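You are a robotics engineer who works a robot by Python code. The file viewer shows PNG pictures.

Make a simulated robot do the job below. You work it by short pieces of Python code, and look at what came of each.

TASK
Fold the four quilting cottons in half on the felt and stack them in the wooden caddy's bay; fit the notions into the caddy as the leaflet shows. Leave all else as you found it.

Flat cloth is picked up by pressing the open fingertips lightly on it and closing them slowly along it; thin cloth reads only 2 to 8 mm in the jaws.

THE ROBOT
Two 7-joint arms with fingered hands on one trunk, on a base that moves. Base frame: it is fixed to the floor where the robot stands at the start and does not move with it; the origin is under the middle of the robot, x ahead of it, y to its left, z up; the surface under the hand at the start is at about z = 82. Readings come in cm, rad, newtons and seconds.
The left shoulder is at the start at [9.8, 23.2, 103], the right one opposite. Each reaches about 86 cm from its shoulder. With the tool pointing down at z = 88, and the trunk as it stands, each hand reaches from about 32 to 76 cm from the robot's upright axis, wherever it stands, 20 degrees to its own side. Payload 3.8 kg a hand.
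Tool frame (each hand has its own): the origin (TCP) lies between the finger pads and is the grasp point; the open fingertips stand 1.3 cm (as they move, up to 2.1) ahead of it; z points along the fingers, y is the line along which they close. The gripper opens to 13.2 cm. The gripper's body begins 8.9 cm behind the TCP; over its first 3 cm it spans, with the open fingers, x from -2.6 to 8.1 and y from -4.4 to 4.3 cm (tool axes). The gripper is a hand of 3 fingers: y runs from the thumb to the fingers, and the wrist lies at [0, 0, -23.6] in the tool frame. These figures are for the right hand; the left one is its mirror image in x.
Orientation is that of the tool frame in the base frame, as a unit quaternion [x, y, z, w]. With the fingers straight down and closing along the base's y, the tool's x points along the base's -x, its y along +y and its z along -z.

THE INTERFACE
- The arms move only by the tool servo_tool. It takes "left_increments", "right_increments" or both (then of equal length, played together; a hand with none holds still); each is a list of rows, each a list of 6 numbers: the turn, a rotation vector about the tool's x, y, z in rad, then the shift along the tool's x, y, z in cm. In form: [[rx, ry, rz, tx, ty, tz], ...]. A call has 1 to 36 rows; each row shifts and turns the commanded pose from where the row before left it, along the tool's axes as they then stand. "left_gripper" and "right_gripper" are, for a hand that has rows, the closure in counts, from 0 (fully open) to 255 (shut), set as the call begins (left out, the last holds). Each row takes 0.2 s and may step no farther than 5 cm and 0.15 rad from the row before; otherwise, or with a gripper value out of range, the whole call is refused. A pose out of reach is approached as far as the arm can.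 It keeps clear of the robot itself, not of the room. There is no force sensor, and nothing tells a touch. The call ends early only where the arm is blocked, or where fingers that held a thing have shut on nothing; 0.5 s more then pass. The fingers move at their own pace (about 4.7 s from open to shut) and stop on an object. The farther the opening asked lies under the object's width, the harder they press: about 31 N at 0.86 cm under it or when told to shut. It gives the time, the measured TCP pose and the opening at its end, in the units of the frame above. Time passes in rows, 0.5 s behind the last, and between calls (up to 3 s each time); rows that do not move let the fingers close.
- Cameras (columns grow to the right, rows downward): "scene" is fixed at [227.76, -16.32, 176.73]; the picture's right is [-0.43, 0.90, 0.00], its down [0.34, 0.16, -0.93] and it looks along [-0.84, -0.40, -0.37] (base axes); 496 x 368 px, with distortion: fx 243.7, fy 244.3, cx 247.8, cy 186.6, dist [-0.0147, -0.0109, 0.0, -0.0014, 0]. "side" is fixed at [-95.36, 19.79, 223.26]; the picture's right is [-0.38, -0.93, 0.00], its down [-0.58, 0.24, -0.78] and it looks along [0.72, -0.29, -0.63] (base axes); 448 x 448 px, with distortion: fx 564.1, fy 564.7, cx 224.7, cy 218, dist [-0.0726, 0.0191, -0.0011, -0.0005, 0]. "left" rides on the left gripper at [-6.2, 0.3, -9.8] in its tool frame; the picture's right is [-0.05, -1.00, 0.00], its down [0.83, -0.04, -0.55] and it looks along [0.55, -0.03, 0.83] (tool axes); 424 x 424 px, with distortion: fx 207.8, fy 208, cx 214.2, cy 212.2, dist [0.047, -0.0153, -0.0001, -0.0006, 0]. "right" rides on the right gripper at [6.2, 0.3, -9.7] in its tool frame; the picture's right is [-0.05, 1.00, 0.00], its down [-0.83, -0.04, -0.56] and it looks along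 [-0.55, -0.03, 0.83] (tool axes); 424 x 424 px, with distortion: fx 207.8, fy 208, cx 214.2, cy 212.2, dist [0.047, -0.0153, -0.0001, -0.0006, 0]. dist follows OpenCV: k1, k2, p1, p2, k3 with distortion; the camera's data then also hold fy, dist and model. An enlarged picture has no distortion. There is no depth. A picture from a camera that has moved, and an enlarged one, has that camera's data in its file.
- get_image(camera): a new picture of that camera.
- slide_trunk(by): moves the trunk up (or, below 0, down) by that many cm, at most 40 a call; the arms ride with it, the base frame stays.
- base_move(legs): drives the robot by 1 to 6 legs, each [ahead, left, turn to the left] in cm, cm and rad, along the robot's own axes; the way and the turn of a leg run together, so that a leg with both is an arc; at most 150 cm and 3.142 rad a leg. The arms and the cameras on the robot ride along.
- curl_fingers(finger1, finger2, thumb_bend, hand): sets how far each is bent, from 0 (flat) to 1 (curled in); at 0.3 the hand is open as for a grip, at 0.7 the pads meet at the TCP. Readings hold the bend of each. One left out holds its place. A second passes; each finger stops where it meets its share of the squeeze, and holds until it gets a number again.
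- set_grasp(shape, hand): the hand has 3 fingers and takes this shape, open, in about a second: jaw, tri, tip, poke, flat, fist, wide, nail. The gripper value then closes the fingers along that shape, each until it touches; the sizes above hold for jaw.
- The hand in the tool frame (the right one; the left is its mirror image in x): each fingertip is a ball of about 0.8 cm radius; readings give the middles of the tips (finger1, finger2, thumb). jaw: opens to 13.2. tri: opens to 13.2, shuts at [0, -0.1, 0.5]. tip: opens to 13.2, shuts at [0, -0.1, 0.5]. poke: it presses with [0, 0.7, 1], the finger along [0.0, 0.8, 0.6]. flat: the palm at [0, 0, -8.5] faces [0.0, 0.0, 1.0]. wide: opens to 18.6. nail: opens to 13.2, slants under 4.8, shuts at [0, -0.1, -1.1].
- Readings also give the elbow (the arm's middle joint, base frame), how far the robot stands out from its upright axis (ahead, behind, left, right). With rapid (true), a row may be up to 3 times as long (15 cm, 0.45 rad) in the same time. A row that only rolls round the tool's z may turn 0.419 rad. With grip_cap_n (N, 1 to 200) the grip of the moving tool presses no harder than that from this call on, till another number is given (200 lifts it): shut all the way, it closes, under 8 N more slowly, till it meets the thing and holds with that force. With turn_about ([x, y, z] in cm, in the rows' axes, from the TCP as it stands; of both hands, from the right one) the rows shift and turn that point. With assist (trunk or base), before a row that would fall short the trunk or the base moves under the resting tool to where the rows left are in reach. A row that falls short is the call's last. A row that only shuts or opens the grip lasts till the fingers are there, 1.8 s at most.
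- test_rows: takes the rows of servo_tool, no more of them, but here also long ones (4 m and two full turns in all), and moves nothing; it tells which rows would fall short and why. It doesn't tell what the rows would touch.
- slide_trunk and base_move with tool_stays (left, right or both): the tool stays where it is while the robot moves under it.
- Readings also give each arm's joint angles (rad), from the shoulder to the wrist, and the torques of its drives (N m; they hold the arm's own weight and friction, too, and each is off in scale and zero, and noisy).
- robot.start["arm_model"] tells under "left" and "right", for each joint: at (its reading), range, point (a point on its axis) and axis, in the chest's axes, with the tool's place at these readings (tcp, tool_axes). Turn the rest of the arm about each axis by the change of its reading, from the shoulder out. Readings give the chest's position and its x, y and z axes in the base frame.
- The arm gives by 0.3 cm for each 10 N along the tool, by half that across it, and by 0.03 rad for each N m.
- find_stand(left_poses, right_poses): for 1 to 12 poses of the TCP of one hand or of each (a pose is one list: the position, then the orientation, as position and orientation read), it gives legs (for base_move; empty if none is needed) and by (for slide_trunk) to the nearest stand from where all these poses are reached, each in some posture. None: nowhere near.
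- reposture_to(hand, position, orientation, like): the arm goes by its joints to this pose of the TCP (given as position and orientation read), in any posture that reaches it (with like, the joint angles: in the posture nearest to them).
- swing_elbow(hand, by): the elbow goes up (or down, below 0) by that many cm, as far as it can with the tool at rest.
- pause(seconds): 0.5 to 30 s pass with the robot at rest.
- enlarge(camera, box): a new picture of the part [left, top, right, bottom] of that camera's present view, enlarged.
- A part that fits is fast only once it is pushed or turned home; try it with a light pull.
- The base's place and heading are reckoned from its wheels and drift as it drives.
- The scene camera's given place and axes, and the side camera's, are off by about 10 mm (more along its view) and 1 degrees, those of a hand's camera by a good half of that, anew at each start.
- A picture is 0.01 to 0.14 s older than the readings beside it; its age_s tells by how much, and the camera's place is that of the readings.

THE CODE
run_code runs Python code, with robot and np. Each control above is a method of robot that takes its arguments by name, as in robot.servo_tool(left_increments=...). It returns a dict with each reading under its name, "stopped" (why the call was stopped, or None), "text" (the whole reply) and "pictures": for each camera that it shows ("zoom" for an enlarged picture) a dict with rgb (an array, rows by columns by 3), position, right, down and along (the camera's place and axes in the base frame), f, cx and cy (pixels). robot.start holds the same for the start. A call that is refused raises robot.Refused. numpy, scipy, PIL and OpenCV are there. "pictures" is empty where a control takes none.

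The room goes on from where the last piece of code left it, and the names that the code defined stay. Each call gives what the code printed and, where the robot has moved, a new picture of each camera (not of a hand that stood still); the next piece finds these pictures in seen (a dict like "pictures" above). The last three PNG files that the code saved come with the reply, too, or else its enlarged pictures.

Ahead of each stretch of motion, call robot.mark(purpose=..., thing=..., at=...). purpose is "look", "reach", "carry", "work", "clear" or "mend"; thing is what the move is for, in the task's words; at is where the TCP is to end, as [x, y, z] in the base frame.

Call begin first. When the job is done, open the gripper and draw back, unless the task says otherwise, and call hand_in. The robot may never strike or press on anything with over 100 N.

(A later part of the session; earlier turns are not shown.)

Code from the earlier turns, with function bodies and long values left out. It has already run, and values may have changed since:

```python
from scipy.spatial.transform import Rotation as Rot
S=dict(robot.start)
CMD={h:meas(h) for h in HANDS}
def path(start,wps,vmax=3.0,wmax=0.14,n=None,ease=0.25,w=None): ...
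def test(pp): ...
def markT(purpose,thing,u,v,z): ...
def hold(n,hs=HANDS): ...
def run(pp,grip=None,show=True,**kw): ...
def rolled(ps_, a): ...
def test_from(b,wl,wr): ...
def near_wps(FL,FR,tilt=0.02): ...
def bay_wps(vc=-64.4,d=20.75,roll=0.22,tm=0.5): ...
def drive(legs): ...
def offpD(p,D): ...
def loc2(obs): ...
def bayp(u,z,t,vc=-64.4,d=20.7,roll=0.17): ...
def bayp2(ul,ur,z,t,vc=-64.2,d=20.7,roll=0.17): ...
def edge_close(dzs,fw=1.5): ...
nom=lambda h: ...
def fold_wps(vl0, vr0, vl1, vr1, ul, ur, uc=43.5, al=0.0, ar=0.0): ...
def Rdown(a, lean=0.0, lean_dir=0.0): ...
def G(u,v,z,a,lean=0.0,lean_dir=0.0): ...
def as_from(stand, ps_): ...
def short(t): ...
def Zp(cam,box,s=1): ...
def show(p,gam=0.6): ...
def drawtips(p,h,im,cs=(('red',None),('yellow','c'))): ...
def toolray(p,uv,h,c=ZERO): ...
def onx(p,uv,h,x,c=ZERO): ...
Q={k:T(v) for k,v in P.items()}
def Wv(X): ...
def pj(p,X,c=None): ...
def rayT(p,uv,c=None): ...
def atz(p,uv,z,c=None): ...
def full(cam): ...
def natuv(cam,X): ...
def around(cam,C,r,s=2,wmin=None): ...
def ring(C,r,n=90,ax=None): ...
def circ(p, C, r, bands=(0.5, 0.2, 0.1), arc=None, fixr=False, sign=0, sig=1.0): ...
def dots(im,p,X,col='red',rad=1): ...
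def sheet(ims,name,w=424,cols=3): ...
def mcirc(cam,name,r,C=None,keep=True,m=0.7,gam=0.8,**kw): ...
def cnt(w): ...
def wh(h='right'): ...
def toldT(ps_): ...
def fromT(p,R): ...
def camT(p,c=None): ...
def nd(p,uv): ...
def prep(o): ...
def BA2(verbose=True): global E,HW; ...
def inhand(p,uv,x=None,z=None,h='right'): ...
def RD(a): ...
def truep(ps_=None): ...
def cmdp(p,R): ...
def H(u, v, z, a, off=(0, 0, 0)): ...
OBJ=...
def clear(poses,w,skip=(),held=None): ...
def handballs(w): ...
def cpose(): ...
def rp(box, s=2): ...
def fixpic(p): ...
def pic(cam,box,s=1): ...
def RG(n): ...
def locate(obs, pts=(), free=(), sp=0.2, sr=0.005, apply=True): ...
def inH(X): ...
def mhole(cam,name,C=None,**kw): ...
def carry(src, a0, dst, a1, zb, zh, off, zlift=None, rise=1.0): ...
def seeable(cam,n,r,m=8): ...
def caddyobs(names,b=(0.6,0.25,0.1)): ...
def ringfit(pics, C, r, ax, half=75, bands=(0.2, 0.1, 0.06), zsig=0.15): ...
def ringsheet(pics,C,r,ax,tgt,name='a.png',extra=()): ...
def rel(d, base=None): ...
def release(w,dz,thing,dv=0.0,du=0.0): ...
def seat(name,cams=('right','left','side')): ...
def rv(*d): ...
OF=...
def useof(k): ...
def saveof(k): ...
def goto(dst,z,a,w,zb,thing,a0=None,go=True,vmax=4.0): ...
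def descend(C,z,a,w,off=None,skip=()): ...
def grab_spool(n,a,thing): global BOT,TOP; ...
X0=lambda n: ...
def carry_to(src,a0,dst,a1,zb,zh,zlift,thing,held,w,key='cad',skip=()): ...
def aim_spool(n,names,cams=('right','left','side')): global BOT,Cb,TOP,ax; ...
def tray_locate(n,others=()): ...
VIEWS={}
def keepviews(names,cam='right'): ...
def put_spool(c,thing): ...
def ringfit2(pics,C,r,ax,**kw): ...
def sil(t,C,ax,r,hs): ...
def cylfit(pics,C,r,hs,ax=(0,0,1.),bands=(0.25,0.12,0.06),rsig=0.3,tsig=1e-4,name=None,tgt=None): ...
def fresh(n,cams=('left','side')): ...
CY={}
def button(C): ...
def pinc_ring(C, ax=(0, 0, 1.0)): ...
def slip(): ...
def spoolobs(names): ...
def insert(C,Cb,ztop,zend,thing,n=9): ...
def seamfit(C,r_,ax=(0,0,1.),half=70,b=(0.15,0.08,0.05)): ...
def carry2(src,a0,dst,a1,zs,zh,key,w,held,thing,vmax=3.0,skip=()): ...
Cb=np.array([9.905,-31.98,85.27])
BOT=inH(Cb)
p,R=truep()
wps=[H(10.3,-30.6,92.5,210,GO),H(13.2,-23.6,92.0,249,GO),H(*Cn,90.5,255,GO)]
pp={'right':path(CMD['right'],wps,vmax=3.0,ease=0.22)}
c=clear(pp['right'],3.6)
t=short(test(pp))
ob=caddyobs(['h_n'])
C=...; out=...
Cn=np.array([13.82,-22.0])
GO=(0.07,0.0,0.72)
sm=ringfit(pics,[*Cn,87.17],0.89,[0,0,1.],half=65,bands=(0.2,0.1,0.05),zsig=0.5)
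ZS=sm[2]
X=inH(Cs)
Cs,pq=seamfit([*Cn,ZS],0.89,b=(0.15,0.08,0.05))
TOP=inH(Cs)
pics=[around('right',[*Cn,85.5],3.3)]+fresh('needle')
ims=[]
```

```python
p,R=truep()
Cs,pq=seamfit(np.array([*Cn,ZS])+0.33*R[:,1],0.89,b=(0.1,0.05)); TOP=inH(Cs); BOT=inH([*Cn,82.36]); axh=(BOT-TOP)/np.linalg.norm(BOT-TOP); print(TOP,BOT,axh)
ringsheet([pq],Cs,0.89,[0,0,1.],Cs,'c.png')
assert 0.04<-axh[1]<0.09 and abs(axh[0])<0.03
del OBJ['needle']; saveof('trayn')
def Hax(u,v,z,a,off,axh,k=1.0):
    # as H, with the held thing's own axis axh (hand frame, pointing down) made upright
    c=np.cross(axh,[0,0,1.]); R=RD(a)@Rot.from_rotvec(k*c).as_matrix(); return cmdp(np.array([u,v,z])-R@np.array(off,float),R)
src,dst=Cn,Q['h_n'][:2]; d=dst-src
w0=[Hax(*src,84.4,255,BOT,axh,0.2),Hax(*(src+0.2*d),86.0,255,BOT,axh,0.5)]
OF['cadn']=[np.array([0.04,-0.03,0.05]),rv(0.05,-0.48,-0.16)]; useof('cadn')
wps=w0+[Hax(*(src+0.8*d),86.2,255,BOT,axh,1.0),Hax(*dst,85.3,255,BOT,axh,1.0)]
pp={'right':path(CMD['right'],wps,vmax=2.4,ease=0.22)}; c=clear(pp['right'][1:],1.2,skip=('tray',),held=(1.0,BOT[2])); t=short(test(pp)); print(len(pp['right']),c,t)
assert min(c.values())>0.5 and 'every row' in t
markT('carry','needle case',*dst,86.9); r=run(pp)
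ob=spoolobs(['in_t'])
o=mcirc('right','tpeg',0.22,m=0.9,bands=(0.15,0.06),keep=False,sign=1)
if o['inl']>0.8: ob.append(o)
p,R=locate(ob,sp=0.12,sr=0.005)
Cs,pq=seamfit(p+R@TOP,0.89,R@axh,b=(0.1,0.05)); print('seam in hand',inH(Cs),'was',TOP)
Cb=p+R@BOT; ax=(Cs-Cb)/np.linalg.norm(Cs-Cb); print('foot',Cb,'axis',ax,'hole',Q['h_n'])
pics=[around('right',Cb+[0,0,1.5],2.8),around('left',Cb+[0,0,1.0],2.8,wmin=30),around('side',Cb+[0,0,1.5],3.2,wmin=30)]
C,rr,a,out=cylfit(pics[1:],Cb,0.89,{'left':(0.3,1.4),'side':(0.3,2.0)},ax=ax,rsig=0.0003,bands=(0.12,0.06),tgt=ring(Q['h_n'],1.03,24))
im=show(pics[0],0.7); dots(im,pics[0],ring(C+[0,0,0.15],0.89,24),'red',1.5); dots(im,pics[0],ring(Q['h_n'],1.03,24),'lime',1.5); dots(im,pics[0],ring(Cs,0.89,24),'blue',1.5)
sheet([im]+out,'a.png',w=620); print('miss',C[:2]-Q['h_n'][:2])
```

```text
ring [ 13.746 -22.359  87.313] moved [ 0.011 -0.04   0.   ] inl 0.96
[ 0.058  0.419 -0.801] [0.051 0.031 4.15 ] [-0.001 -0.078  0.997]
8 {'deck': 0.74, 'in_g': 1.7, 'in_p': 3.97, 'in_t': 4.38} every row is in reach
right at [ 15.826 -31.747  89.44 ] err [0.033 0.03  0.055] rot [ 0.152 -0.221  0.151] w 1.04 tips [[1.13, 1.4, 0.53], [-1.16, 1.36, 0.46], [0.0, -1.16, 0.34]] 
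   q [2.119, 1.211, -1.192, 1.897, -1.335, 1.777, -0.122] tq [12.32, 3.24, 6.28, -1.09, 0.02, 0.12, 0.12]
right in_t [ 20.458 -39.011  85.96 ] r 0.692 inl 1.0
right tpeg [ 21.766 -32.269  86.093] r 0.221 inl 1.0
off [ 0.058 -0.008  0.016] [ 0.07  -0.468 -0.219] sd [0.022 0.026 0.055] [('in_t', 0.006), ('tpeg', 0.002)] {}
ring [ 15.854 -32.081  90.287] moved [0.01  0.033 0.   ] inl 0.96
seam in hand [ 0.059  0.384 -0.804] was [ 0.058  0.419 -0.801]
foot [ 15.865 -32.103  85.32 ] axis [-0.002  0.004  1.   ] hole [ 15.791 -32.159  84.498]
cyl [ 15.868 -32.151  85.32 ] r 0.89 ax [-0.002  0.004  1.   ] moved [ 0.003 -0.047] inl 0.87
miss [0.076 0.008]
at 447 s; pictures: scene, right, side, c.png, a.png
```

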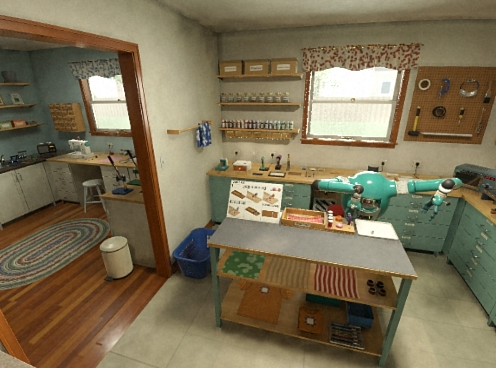

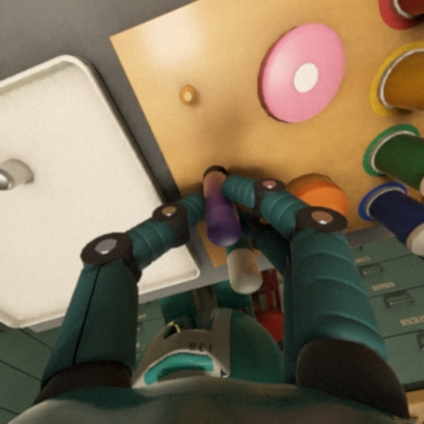

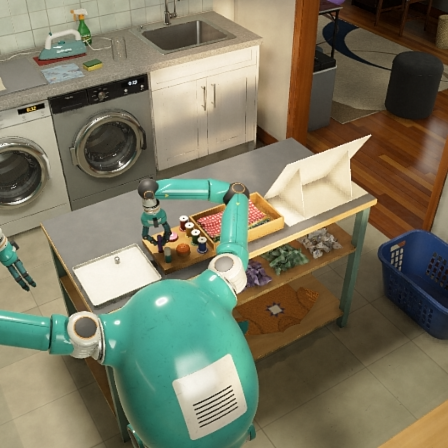

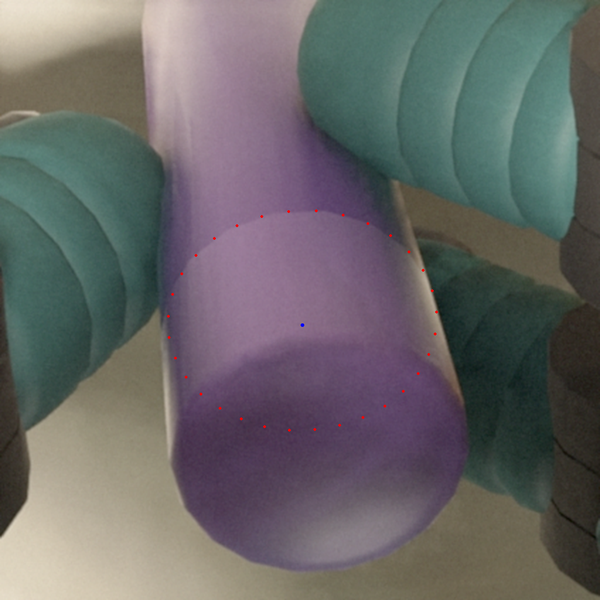

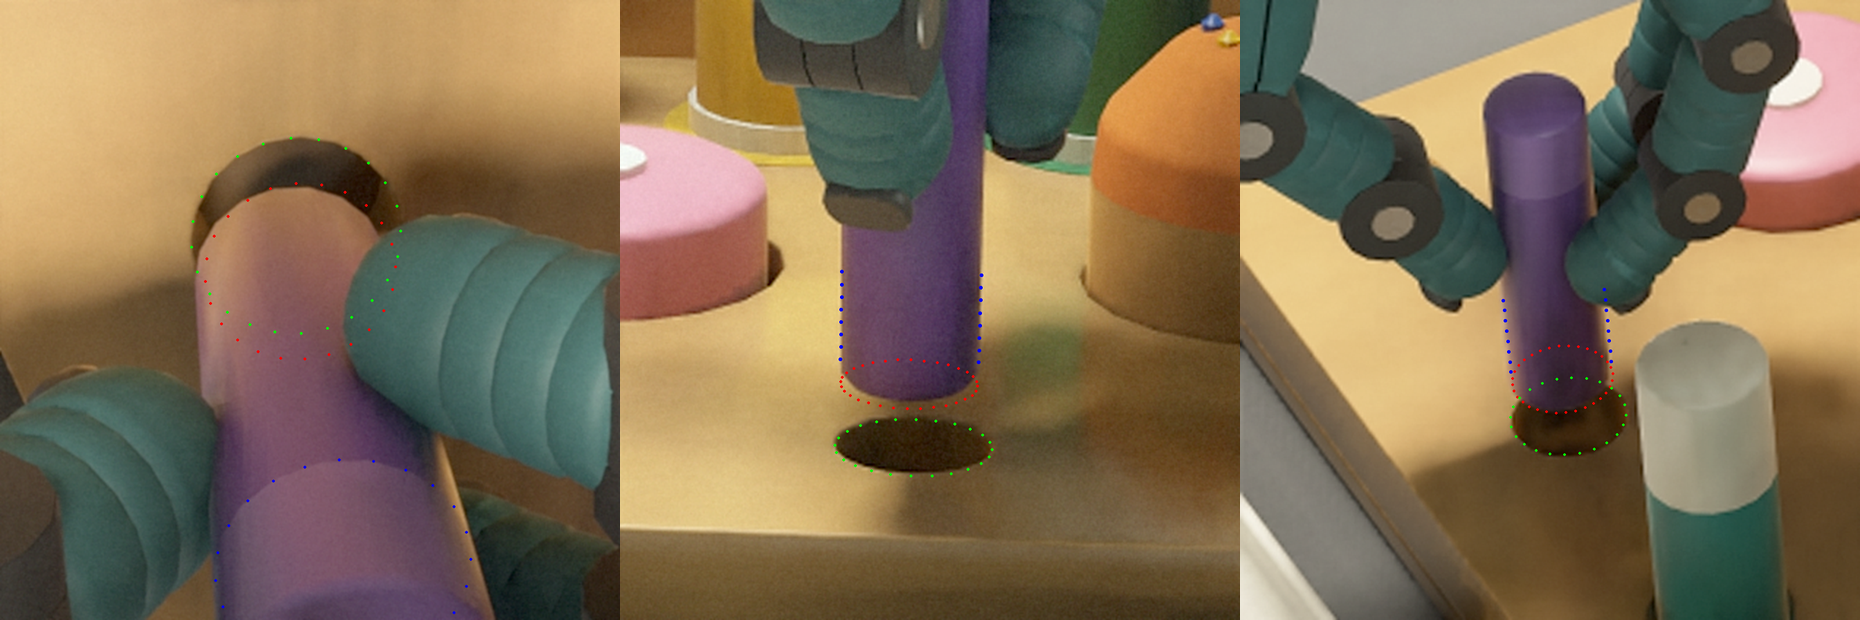

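```python
Cb=np.array([15.865,-32.115,85.32]); saveof('cadn'); BOT=inH(Cb); TOP=inH(Cs)
print(clear([rel([0,0,82.72-85.32+k]) for k in (0,1,2,3,4)],3.2))
insert(Q['h_n'],Cb,84.5,82.72,'needle case',n=8)
p,R=truep(); Cs,pq=seamfit(p+R@TOP,0.89,b=(0.12,0.06)); X=inH(Cs); print('seam in hand',X,'was',TOP,'foot',p+R@BOT)
show(around('left',Q['h_n']+[0,0,2],5),0.7).rotate(180).save('b.png')
assert np.linalg.norm(X-TOP)<0.2
release(3.3,4.5,'needle case'); OBJ['in_n']=[*Q['h_n'][:2],0.97,89.45]
C=np.array([*Q['h_n'][:2],ZS+0.43])
pics=[around('right',C,3.6),around('left',C,4,wmin=30),around('side',C,4,wmin=30)]
Cs=ringfit(pics,C,0.89,[0,0,1.],half=65,bands=(0.2,0.1,0.05)); ringsheet(pics,Cs,0.89,[0,0,1.],Cs)
pics=fresh('thim')+VIEWS['thim'][-1:]
C,rr,a,out=cylfit(pics,CY['thim'][0],0.937,(0.3,1.6)); sheet(out,'c.png',w=600)
```

```text
{'deck': 0.37, 'in_p': 1.95, 'in_g': 2.41, 'tray': 2.69}
right at [ 15.785 -31.75   86.89 ] err [0.053 0.072 0.05 ] rot [ 0.152 -0.226  0.036] w 0.92 tips [[1.13, 1.4, 0.53], [-1.16, 1.36, 0.46], [0.07, -1.09, 0.37]] 
   q [2.072, 1.211, -1.206, 1.923, -1.377, 1.735, -0.113] tq [12.31, 3.13, 6.42, -0.12, 0.0, 0.03, 0.12]
ring [ 15.819 -31.939  87.737] moved [0.007 0.145 0.   ] inl 1.0
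seam in hand [ 0.028  0.243 -0.815] was [ 0.059  0.384 -0.804] foot [ 15.823 -32.118  82.77 ]
right at [ 15.731 -31.71   91.37 ] err [-0.007  0.102  0.03 ] rot [ 0.152 -0.221  0.151] w 3.23 tips [[1.21, 2.51, 0.51], [-1.16, 2.37, 0.5], [-0.02, -2.58, 0.49]] 
   q [2.143, 1.208, -1.164, 1.878, -1.309, 1.819, -0.12] tq [12.39, 2.73, 6.12, -0.81, 0.03, 0.17, 0.11]
ring [ 15.828 -32.2    87.674] moved [ 0.037 -0.041 -0.068] inl 0.95
cyl [ 20.849 -16.826  82.35 ] r 0.941 ax [-0.  0.  1.] moved [-0.022  0.011] inl 0.98
at 451 s; pictures: scene, right, side, b.png, a.png, c.png
```

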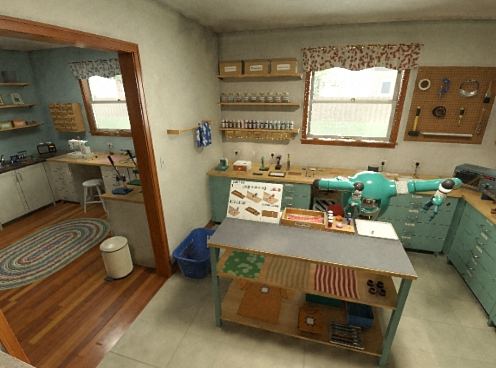

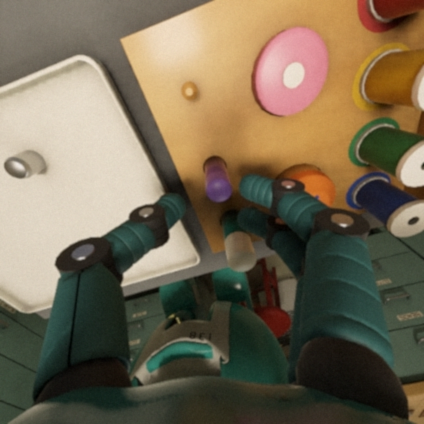

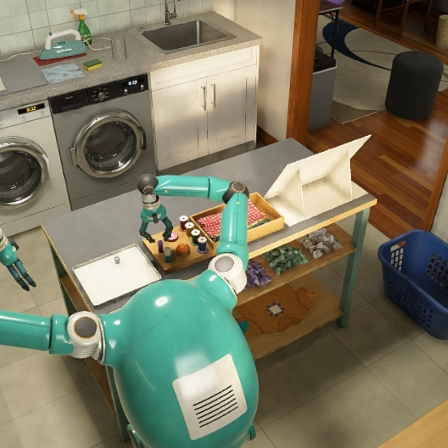

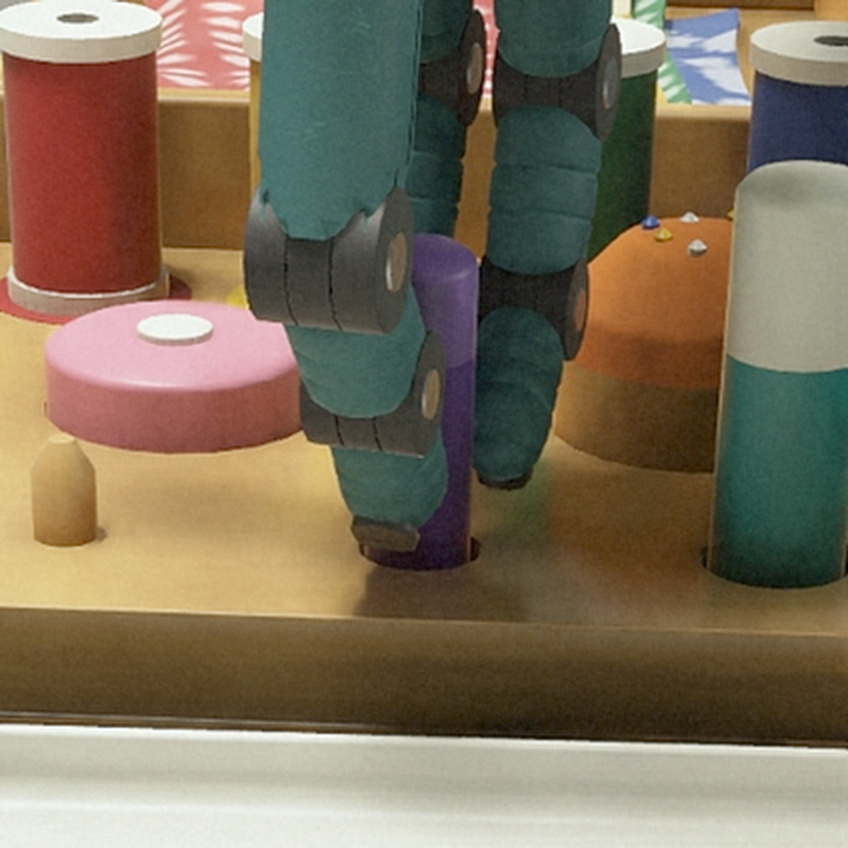

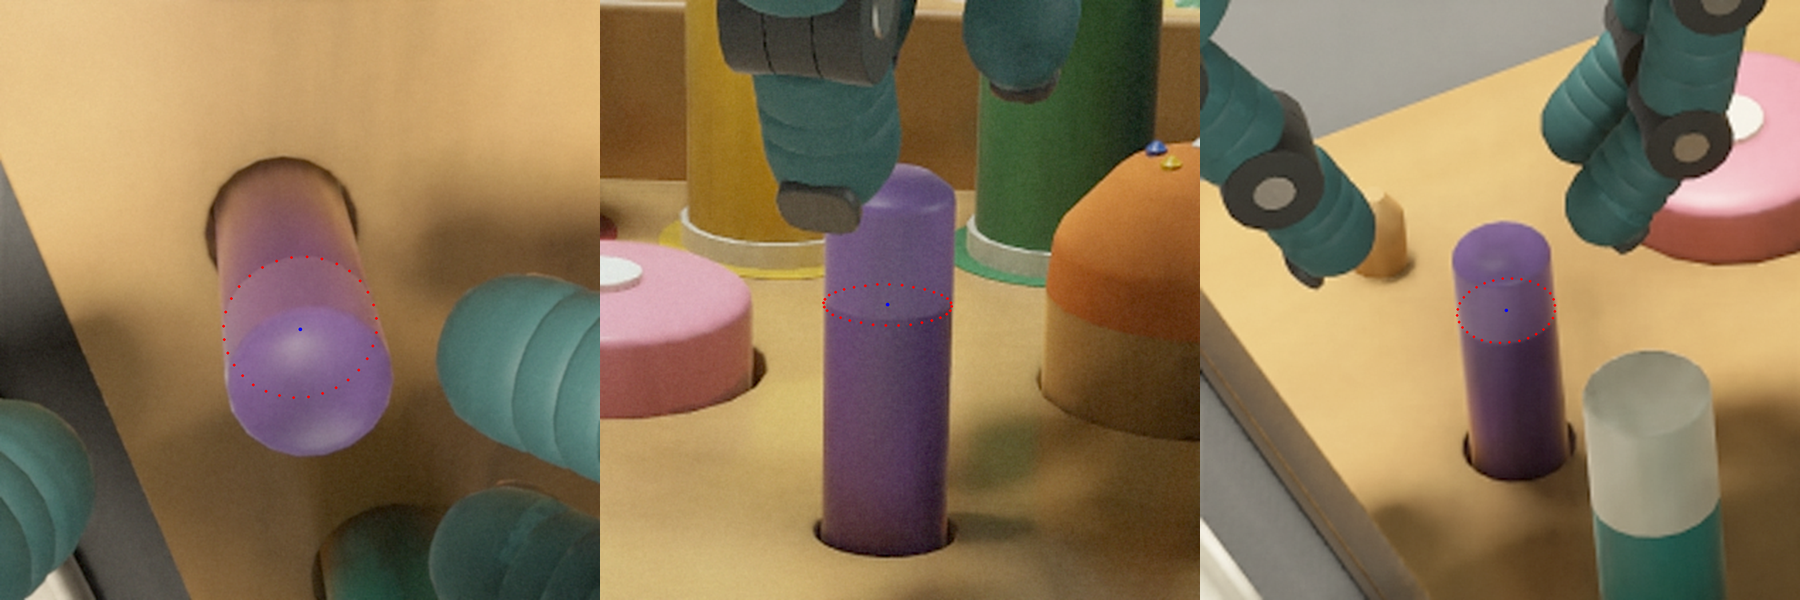

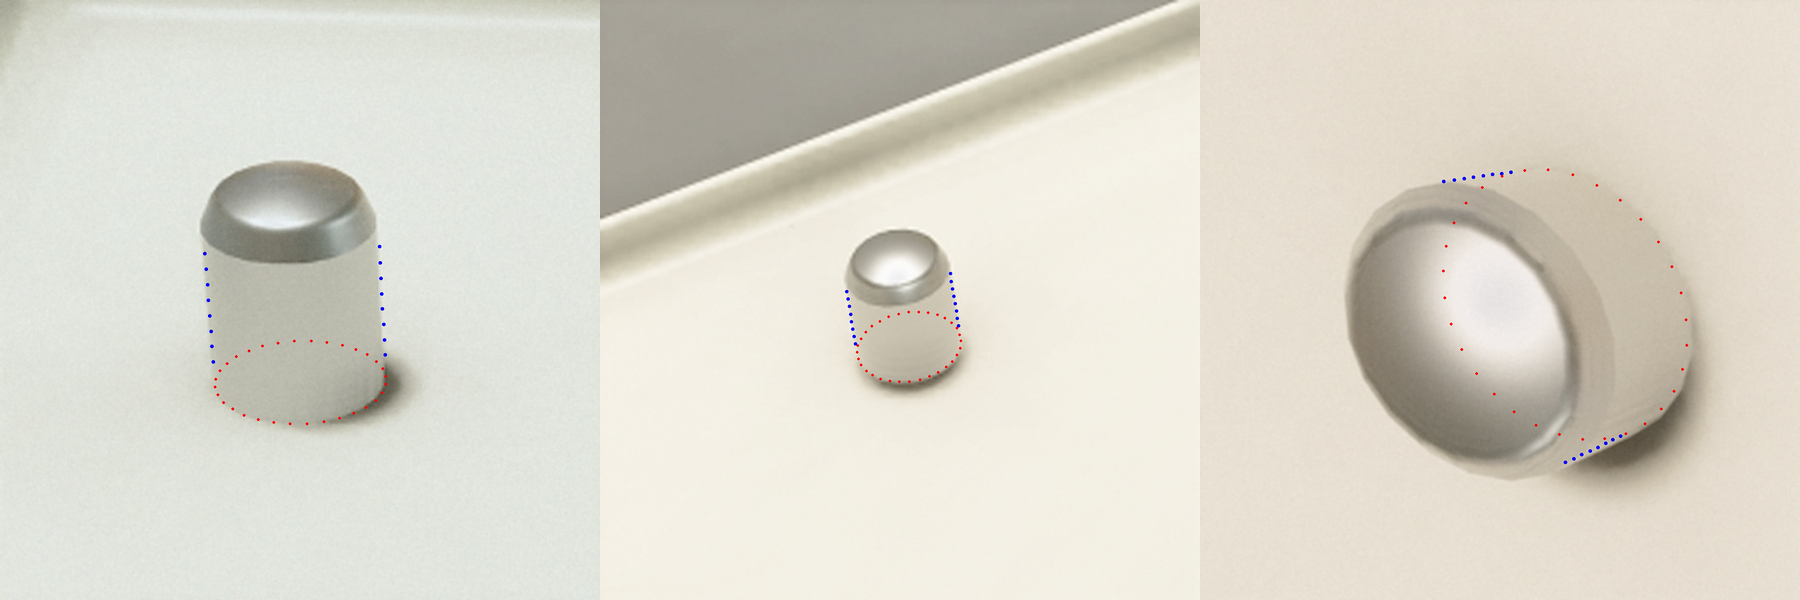

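```python
Cm=np.array([20.86,-16.83]); OBJ['thim'][:2]=Cm
OF['traym']=[np.array([0.05,0.02,-0.01]),rv(0.3,-0.3,-0.1)]; useof('traym'); GO=(0.04,0.15,0.72)
wps=[H(16.6,-30.0,91.3,255,GO),H(19.8,-19.5,88.6,255,GO),H(*Cm,86.2,255,GO)]
pp={'right':path(CMD['right'],wps,vmax=3.0,ease=0.22)}; c=clear(pp['right'],3.6); t=short(test(pp)); print(len(pp['right']),c,t); assert min(c.values())>0.6 and 'every row' in t
markT('reach','thimble',*Cm,84.35); r=run(pp,grip=cnt(3.8))
pics=fresh('thim'); C,rr,a,out=cylfit(pics,[*Cm,82.33],0.94,(0.3,1.6),rsig=0.0005)
pq=around('right',[*Cm,83.5],2.2); im=show(pq,0.7); dots(im,pq,ring([*Cm,82.33],0.94,32),'red',2); dots(im,pq,ring([*Cm,84.2],0.94,32),'blue',2)
sheet([im]+out,'a.png',w=620)
sm=ringfit(pics,[*Cm,84.2],0.94,[0,0,1.],half=65,bands=(0.2,0.1,0.05),zsig=0.5)
```

```text
8 {'in_n': 0.85, 'thim': 1.44, 'in_g': 2.67, 'tray': 2.87} every row is in reach
right at [ 20.798 -16.64   86.85 ] err [-0.022  0.052 -0.08 ] rot [-0.11  -0.223  0.112] w 3.75 tips [[1.19, 2.56, 0.49], [-1.21, 2.7, 0.48], [-0.05, -2.81, 0.4]] 
   q [2.166, 0.773, -1.246, 1.536, -1.44, 1.689, -0.058] tq [15.3, 3.65, 6.86, -0.32, 0.0, -0.04, 0.08]
cyl [ 20.884 -16.85   82.33 ] r 0.94 ax [ 0. -0.  1.] moved [ 0.024 -0.02 ] inl 0.88
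ring [ 20.853 -16.833  84.229] moved [-0.007 -0.003  0.029] inl 1.0
at 453 s; pictures: scene, right, side, a.png
```

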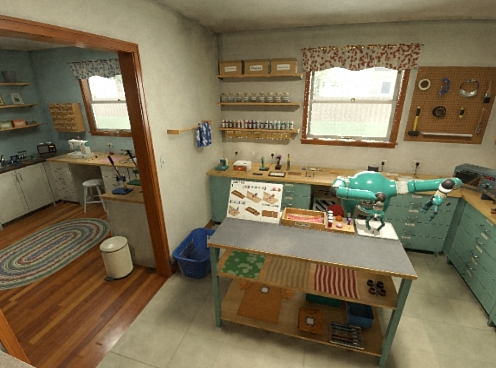

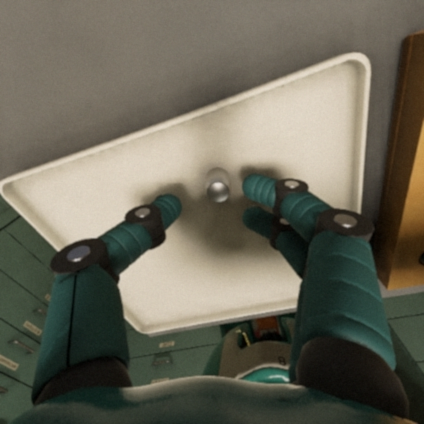

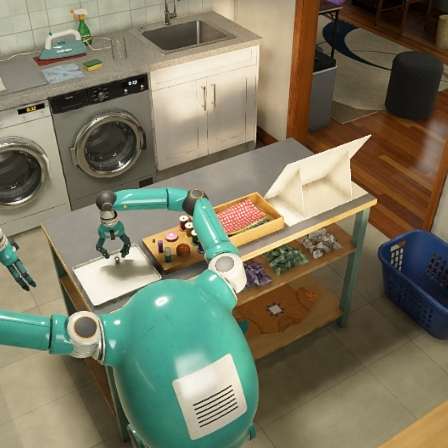

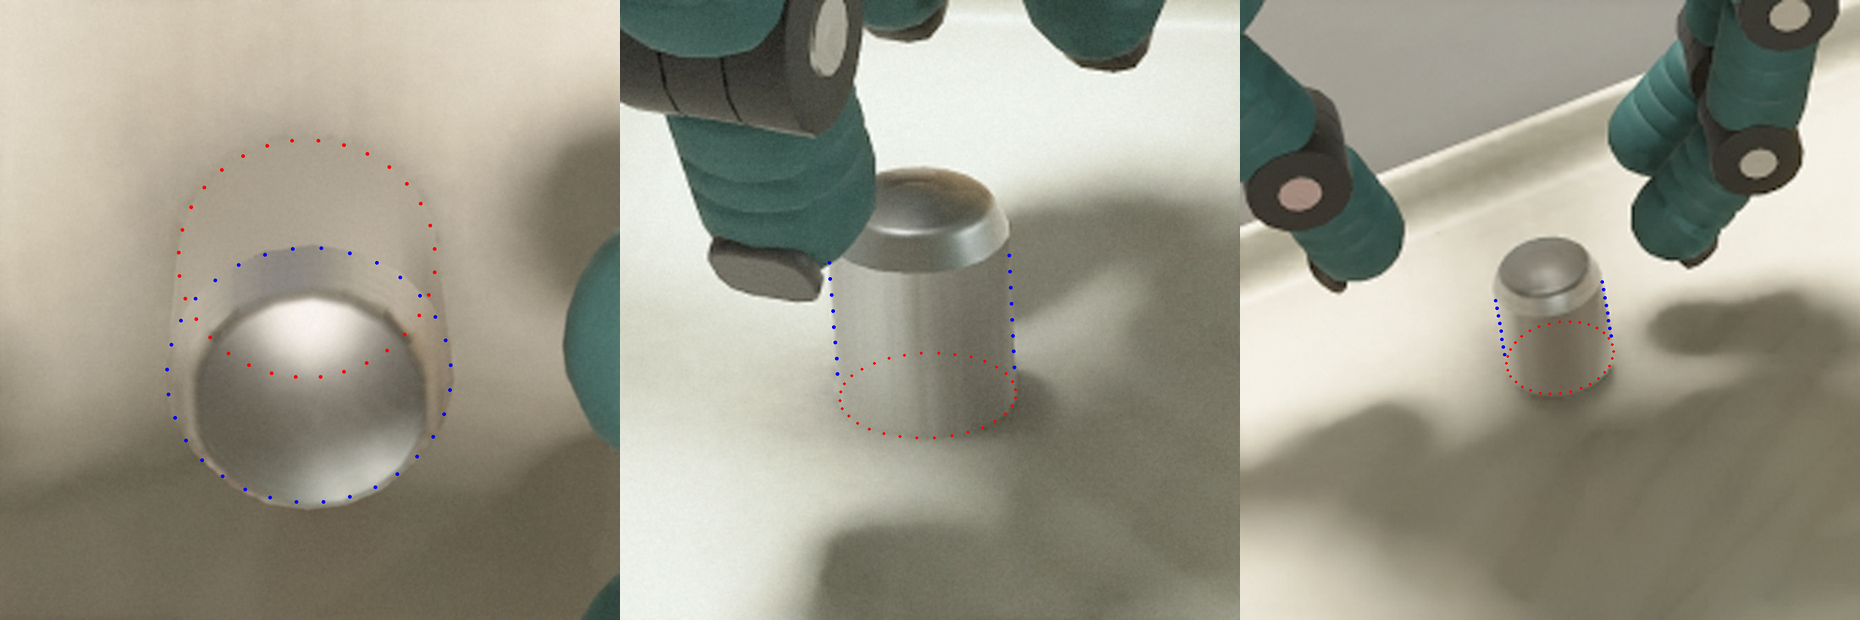

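```python
descend(Cm,83.62,255,3.75)
run(hold(1,['right']),grip=255,grip_cap_n=8); print(S['right_grip_width'])
pics=[around('right',[*Cm,83.5],2.4)]+fresh('thim'); ims=[]
for q in pics:
    im=show(q,0.7); dots(im,q,ring([*Cm,82.33],0.94,24),'red',1.5); dots(im,q,ring([*Cm,84.22],0.94,24),'blue',1.5); ims.append(im.rotate(180) if q['cam']=='left' else im)
sheet(ims,'a.png',w=620); print(inH([*Cm,84.22]))
```

```text
{'tray': 0.29, 'thim': 0.84, 'deck': 7.35, 'tpeg': 9.4}
right at [ 20.829 -16.635  84.36 ] err [0.008 0.062 0.01 ] rot [ 0.005 -0.228  0.226] w 3.75 tips [[1.19, 2.56, 0.49], [-1.21, 2.7, 0.48], [-0.05, -2.81, 0.4]] 
   q [2.126, 0.768, -1.262, 1.553, -1.475, 1.653, -0.052] tq [14.96, 4.06, 6.7, 0.31, -0.04, -0.04, 0.08]
right at [ 20.835 -16.657  84.36 ] err [0.018 0.042 0.01 ] rot [-0.11  -0.223  0.112] w 1.08 tips [[1.18, 1.47, 0.47], [-1.15, 1.39, 0.56], [0.0, -1.19, 0.43]] 
   q [2.126, 0.77, -1.262, 1.553, -1.475, 1.653, -0.052] tq [15.38, 3.54, 6.9, 0.22, 0.0, 0.03, 0.07]
1.08
[0.025 0.193 0.13 ]
at 456 s; pictures: scene, right, side, a.png
```

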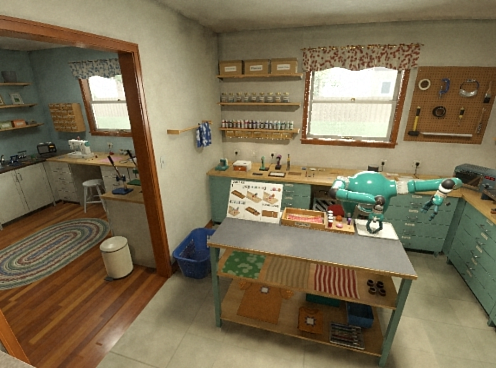

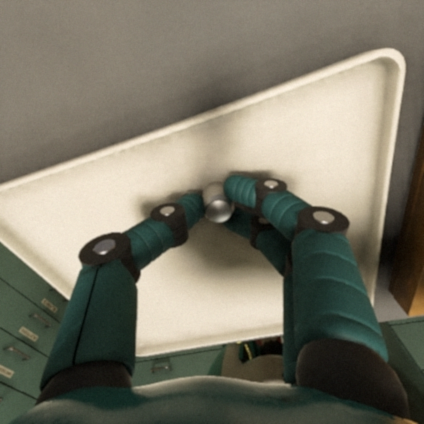

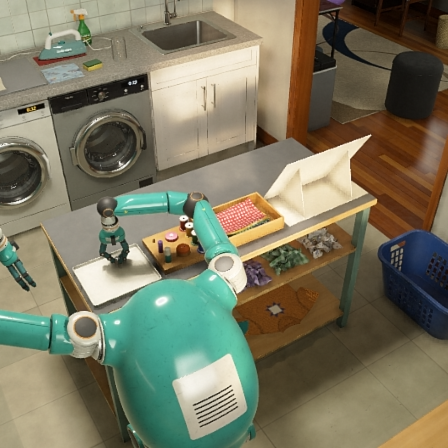

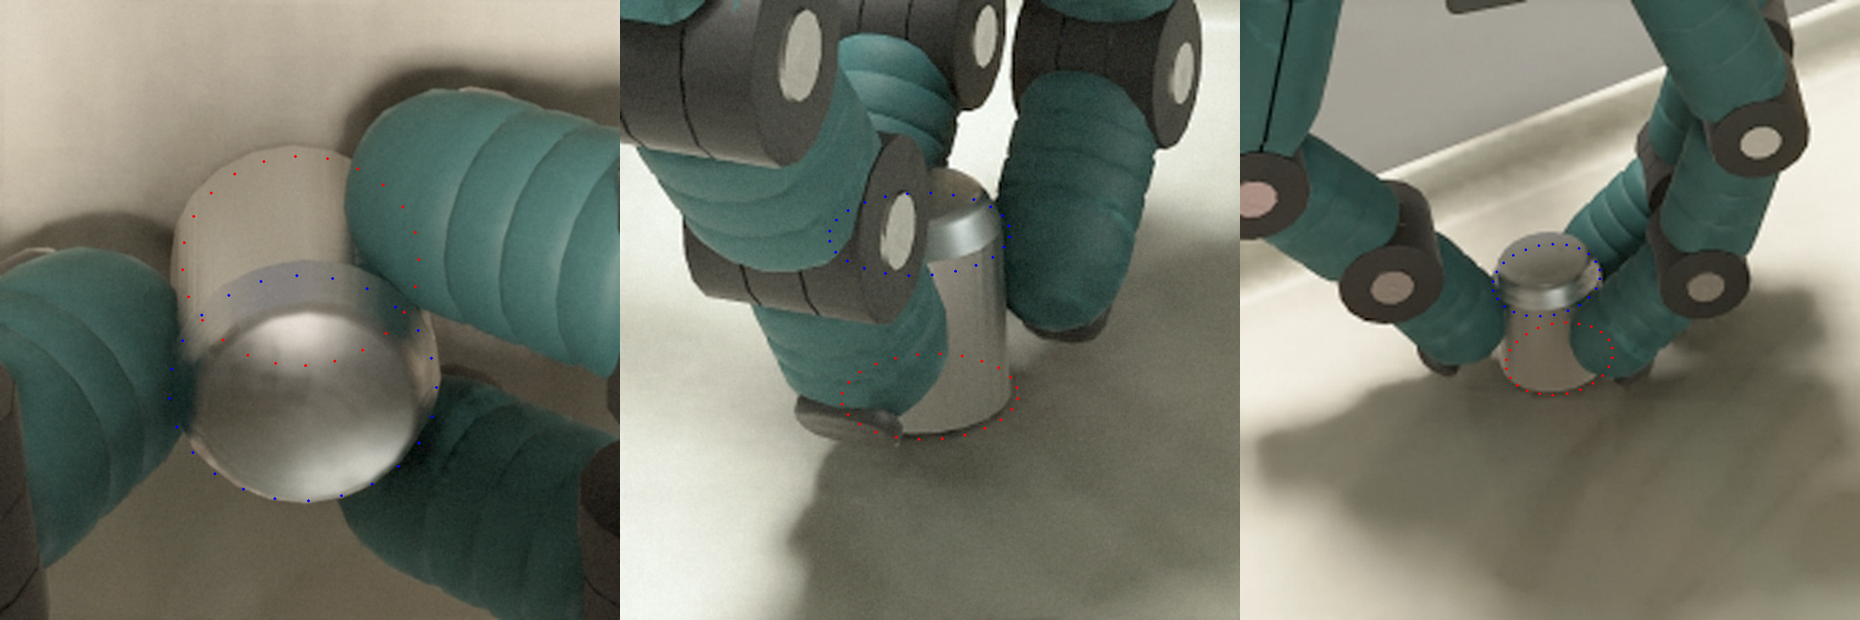

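```python
p,R=truep()
Cs,pq=seamfit(np.array([*Cm,84.23])+0.08*R[:,0]+0.03*R[:,1],0.95,half=45,b=(0.08,0.04)); TOP=inH(Cs)
Cf,pq2=seamfit(np.array([*Cm,82.36])+0.08*R[:,0]-0.06*R[:,1],0.95,half=70,b=(0.08,0.04)); BOT=inH(Cf)
axh=(BOT-TOP)/np.linalg.norm(BOT-TOP); print(TOP,BOT,axh); axh[0]*=0.5; assert np.abs(axh[:2]).max()<0.09
del OBJ['thim']; saveof('traym')
src,dst=Cm,Q['tpeg'][:2]; d=dst-src
w0=[Hax(*src,84.4,255,BOT,axh,0.2),Hax(*(src+0.2*d),86.4,255,BOT,axh,0.5)]
OF['cadm']=[np.array([0.05,-0.04,0.01]),rv(0.03,-0.48,-0.2)]; useof('cadm')
wps=w0+[Hax(*(src+0.8*d),87.7,255,BOT,axh,1.0),Hax(*dst,86.8,255,BOT,axh,1.0)]
pp={'right':path(CMD['right'],wps,vmax=2.8,ease=0.22)}; c=clear(pp['right'][1:],1.2,skip=('tray',),held=(1.0,BOT[2])); t=short(test(pp)); print(len(pp['right']),c,t)
assert min(c.values())>0.5 and 'every row' in t
markT('carry','thimble',*dst,86.5); r=run(pp)
ob=spoolobs(['in_t','on_r'])
if ob: locate(ob,sp=0.1,sr=0.005)
p,R=truep(); Cb=p+R@BOT; print('foot',Cb,'peg',Q['tpeg'])
pics=[around('right',Cb+[0,0,0],2.6),around('left',Cb-[0,0,0.5],2.6,wmin=30),around('side',Cb-[0,0,0.5],2.8,wmin=30)]
ringsheet(pics,Cb,0.95,R@axh,Q['tpeg'],extra=[ring(p+R@TOP,0.95,16,R@axh),ring([*Q['tpeg'][:2],84.5],0.55,12)])
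```

```text
ring [ 20.96  -16.898  84.23 ] moved [ 0.03  -0.019  0.   ] inl 1.0
ring [ 20.96  -16.799  82.36 ] moved [ 0.008 -0.006 -0.   ] inl 0.94
[0.139 0.234 0.121] [0.106 0.134 1.99 ] [-0.017 -0.053  0.998]
9 {'tpeg': 0.69, 'in_n': 2.24, 'deck': 2.25, 'in_t': 3.17} every row is in reach
right at [ 21.682 -31.873  88.81 ] err [-0.011  0.079  0.04 ] rot [-0.127  0.26  -0.009] w 1.04 tips [[1.18, 1.47, 0.47], [-1.19, 1.29, 0.5], [0.0, -1.19, 0.43]] 
   q [2.114, 1.131, -1.225, 1.66, -1.401, 1.761, -0.29] tq [13.99, 2.79, 6.41, -0.41, -0.02, 0.11, 0.18]
right in_t [ 20.437 -38.957  85.96 ] r 0.694 inl 1.0
off [ 0.075 -0.061  0.001] [ 0.032 -0.502 -0.172] sd [0.056 0.041 0.081] [('in_t', 0.006)] {}
foot [ 21.806 -32.2    86.832] peg [ 21.787 -32.256  86.093]
at 458 s; pictures: scene, right, side, a.png
```

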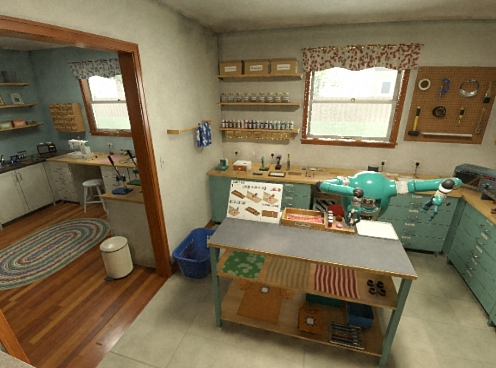

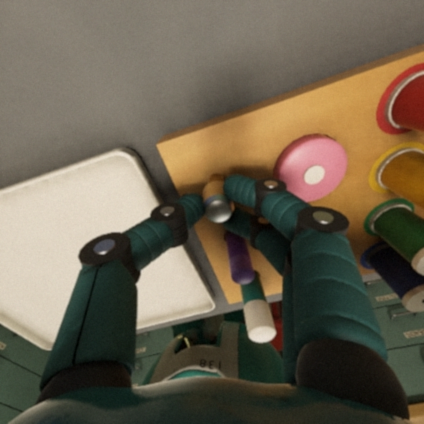

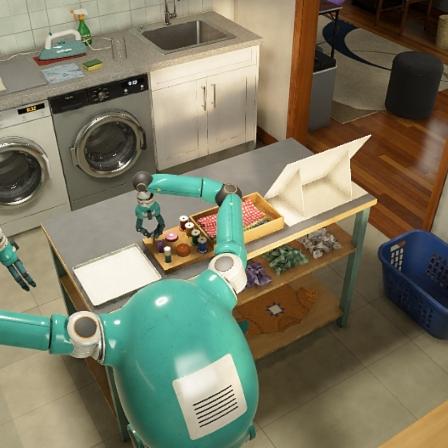

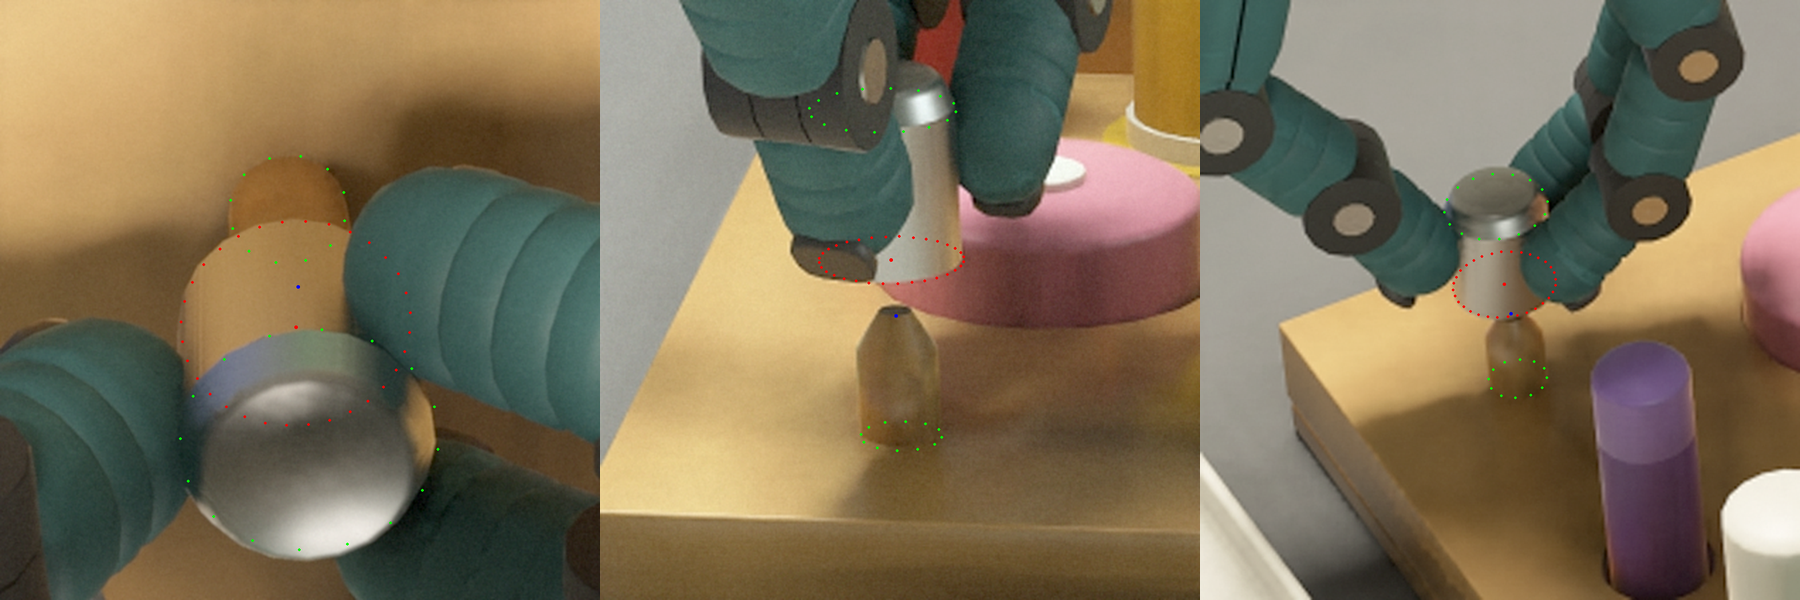

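```python
print(clear([rel([0,-0.06,84.47-Cb[2]+k]) for k in (0,1,2,3,4)],3.0,skip=('tpeg',)))
insert(Q['tpeg'],Cb,86.1,84.47,'thimble',n=8)
p,R=truep(); Cs,pq=seamfit(p+R@TOP,0.95,half=45,b=(0.1,0.05)); X=inH(Cs); print('seam in hand',X,'was',TOP,'foot',p+R@BOT)
pics=[around('right',p+R@BOT,2.6),around('left',p+R@BOT,2.6,wmin=30),around('side',p+R@BOT,2.8,wmin=30)]
ringsheet(pics,p+R@BOT,0.95,R@axh,Q['tpeg'],'b.png',extra=[ring(p+R@TOP,0.95,16,R@axh)])
assert np.linalg.norm(X-TOP)<0.15
release(3.0,4.0,'thimble'); OBJ['tpeg']=[*Q['tpeg'][:2],0.95,86.8]
C=np.array([*Q['tpeg'][:2],84.5+1.9])
pics=[around('right',C-[0,0,.7],2.6),around('left',C-[0,0,.7],2.6,wmin=30),around('side',C-[0,0,.7],2.8,wmin=30)]
Cs=ringfit(pics,C,0.945,[0,0,1.],half=55,bands=(0.2,0.1,0.05)); ringsheet(pics,Cs,0.945,[0,0,1.],Cs,extra=[ring([*Cs[:2],84.5],0.945,16)])
```

```text
{'deck': 0.06, 'in_t': 1.31, 'tray': 2.54, 'in_n': 2.66}
right at [ 21.705 -31.918  86.51 ] err [0.03  0.086 0.062] rot [-0.241  0.265 -0.009] w 1.1 tips [[1.16, 1.42, 0.52], [-1.19, 1.29, 0.5], [0.0, -1.33, 0.44]] 
   q [2.073, 1.129, -1.236, 1.681, -1.431, 1.723, -0.283] tq [14.16, 3.66, 6.8, 0.33, 0.05, 0.04, 0.1]
ring [ 21.841 -32.141  86.405] moved [-0.012  0.106  0.   ] inl 1.0
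seam in hand [0.1   0.134 0.115] was [0.139 0.234 0.121] foot [ 21.828 -32.248  84.532]
right at [ 21.685 -31.975  90.48 ] err [0.02  0.026 0.032] rot [-0.127  0.26  -0.009] w 2.92 tips [[1.22, 2.16, 0.45], [-1.25, 2.29, 0.5], [0.01, -2.37, 0.42]] 
   q [2.135, 1.129, -1.204, 1.641, -1.388, 1.798, -0.295] tq [14.33, 3.05, 6.9, -0.39, 0.07, 0.16, 0.11]
ring [ 21.857 -32.138  86.431] moved [0.071 0.119 0.031] inl 1.0
at 462 s; pictures: scene, right, side, b.png, a.png
```

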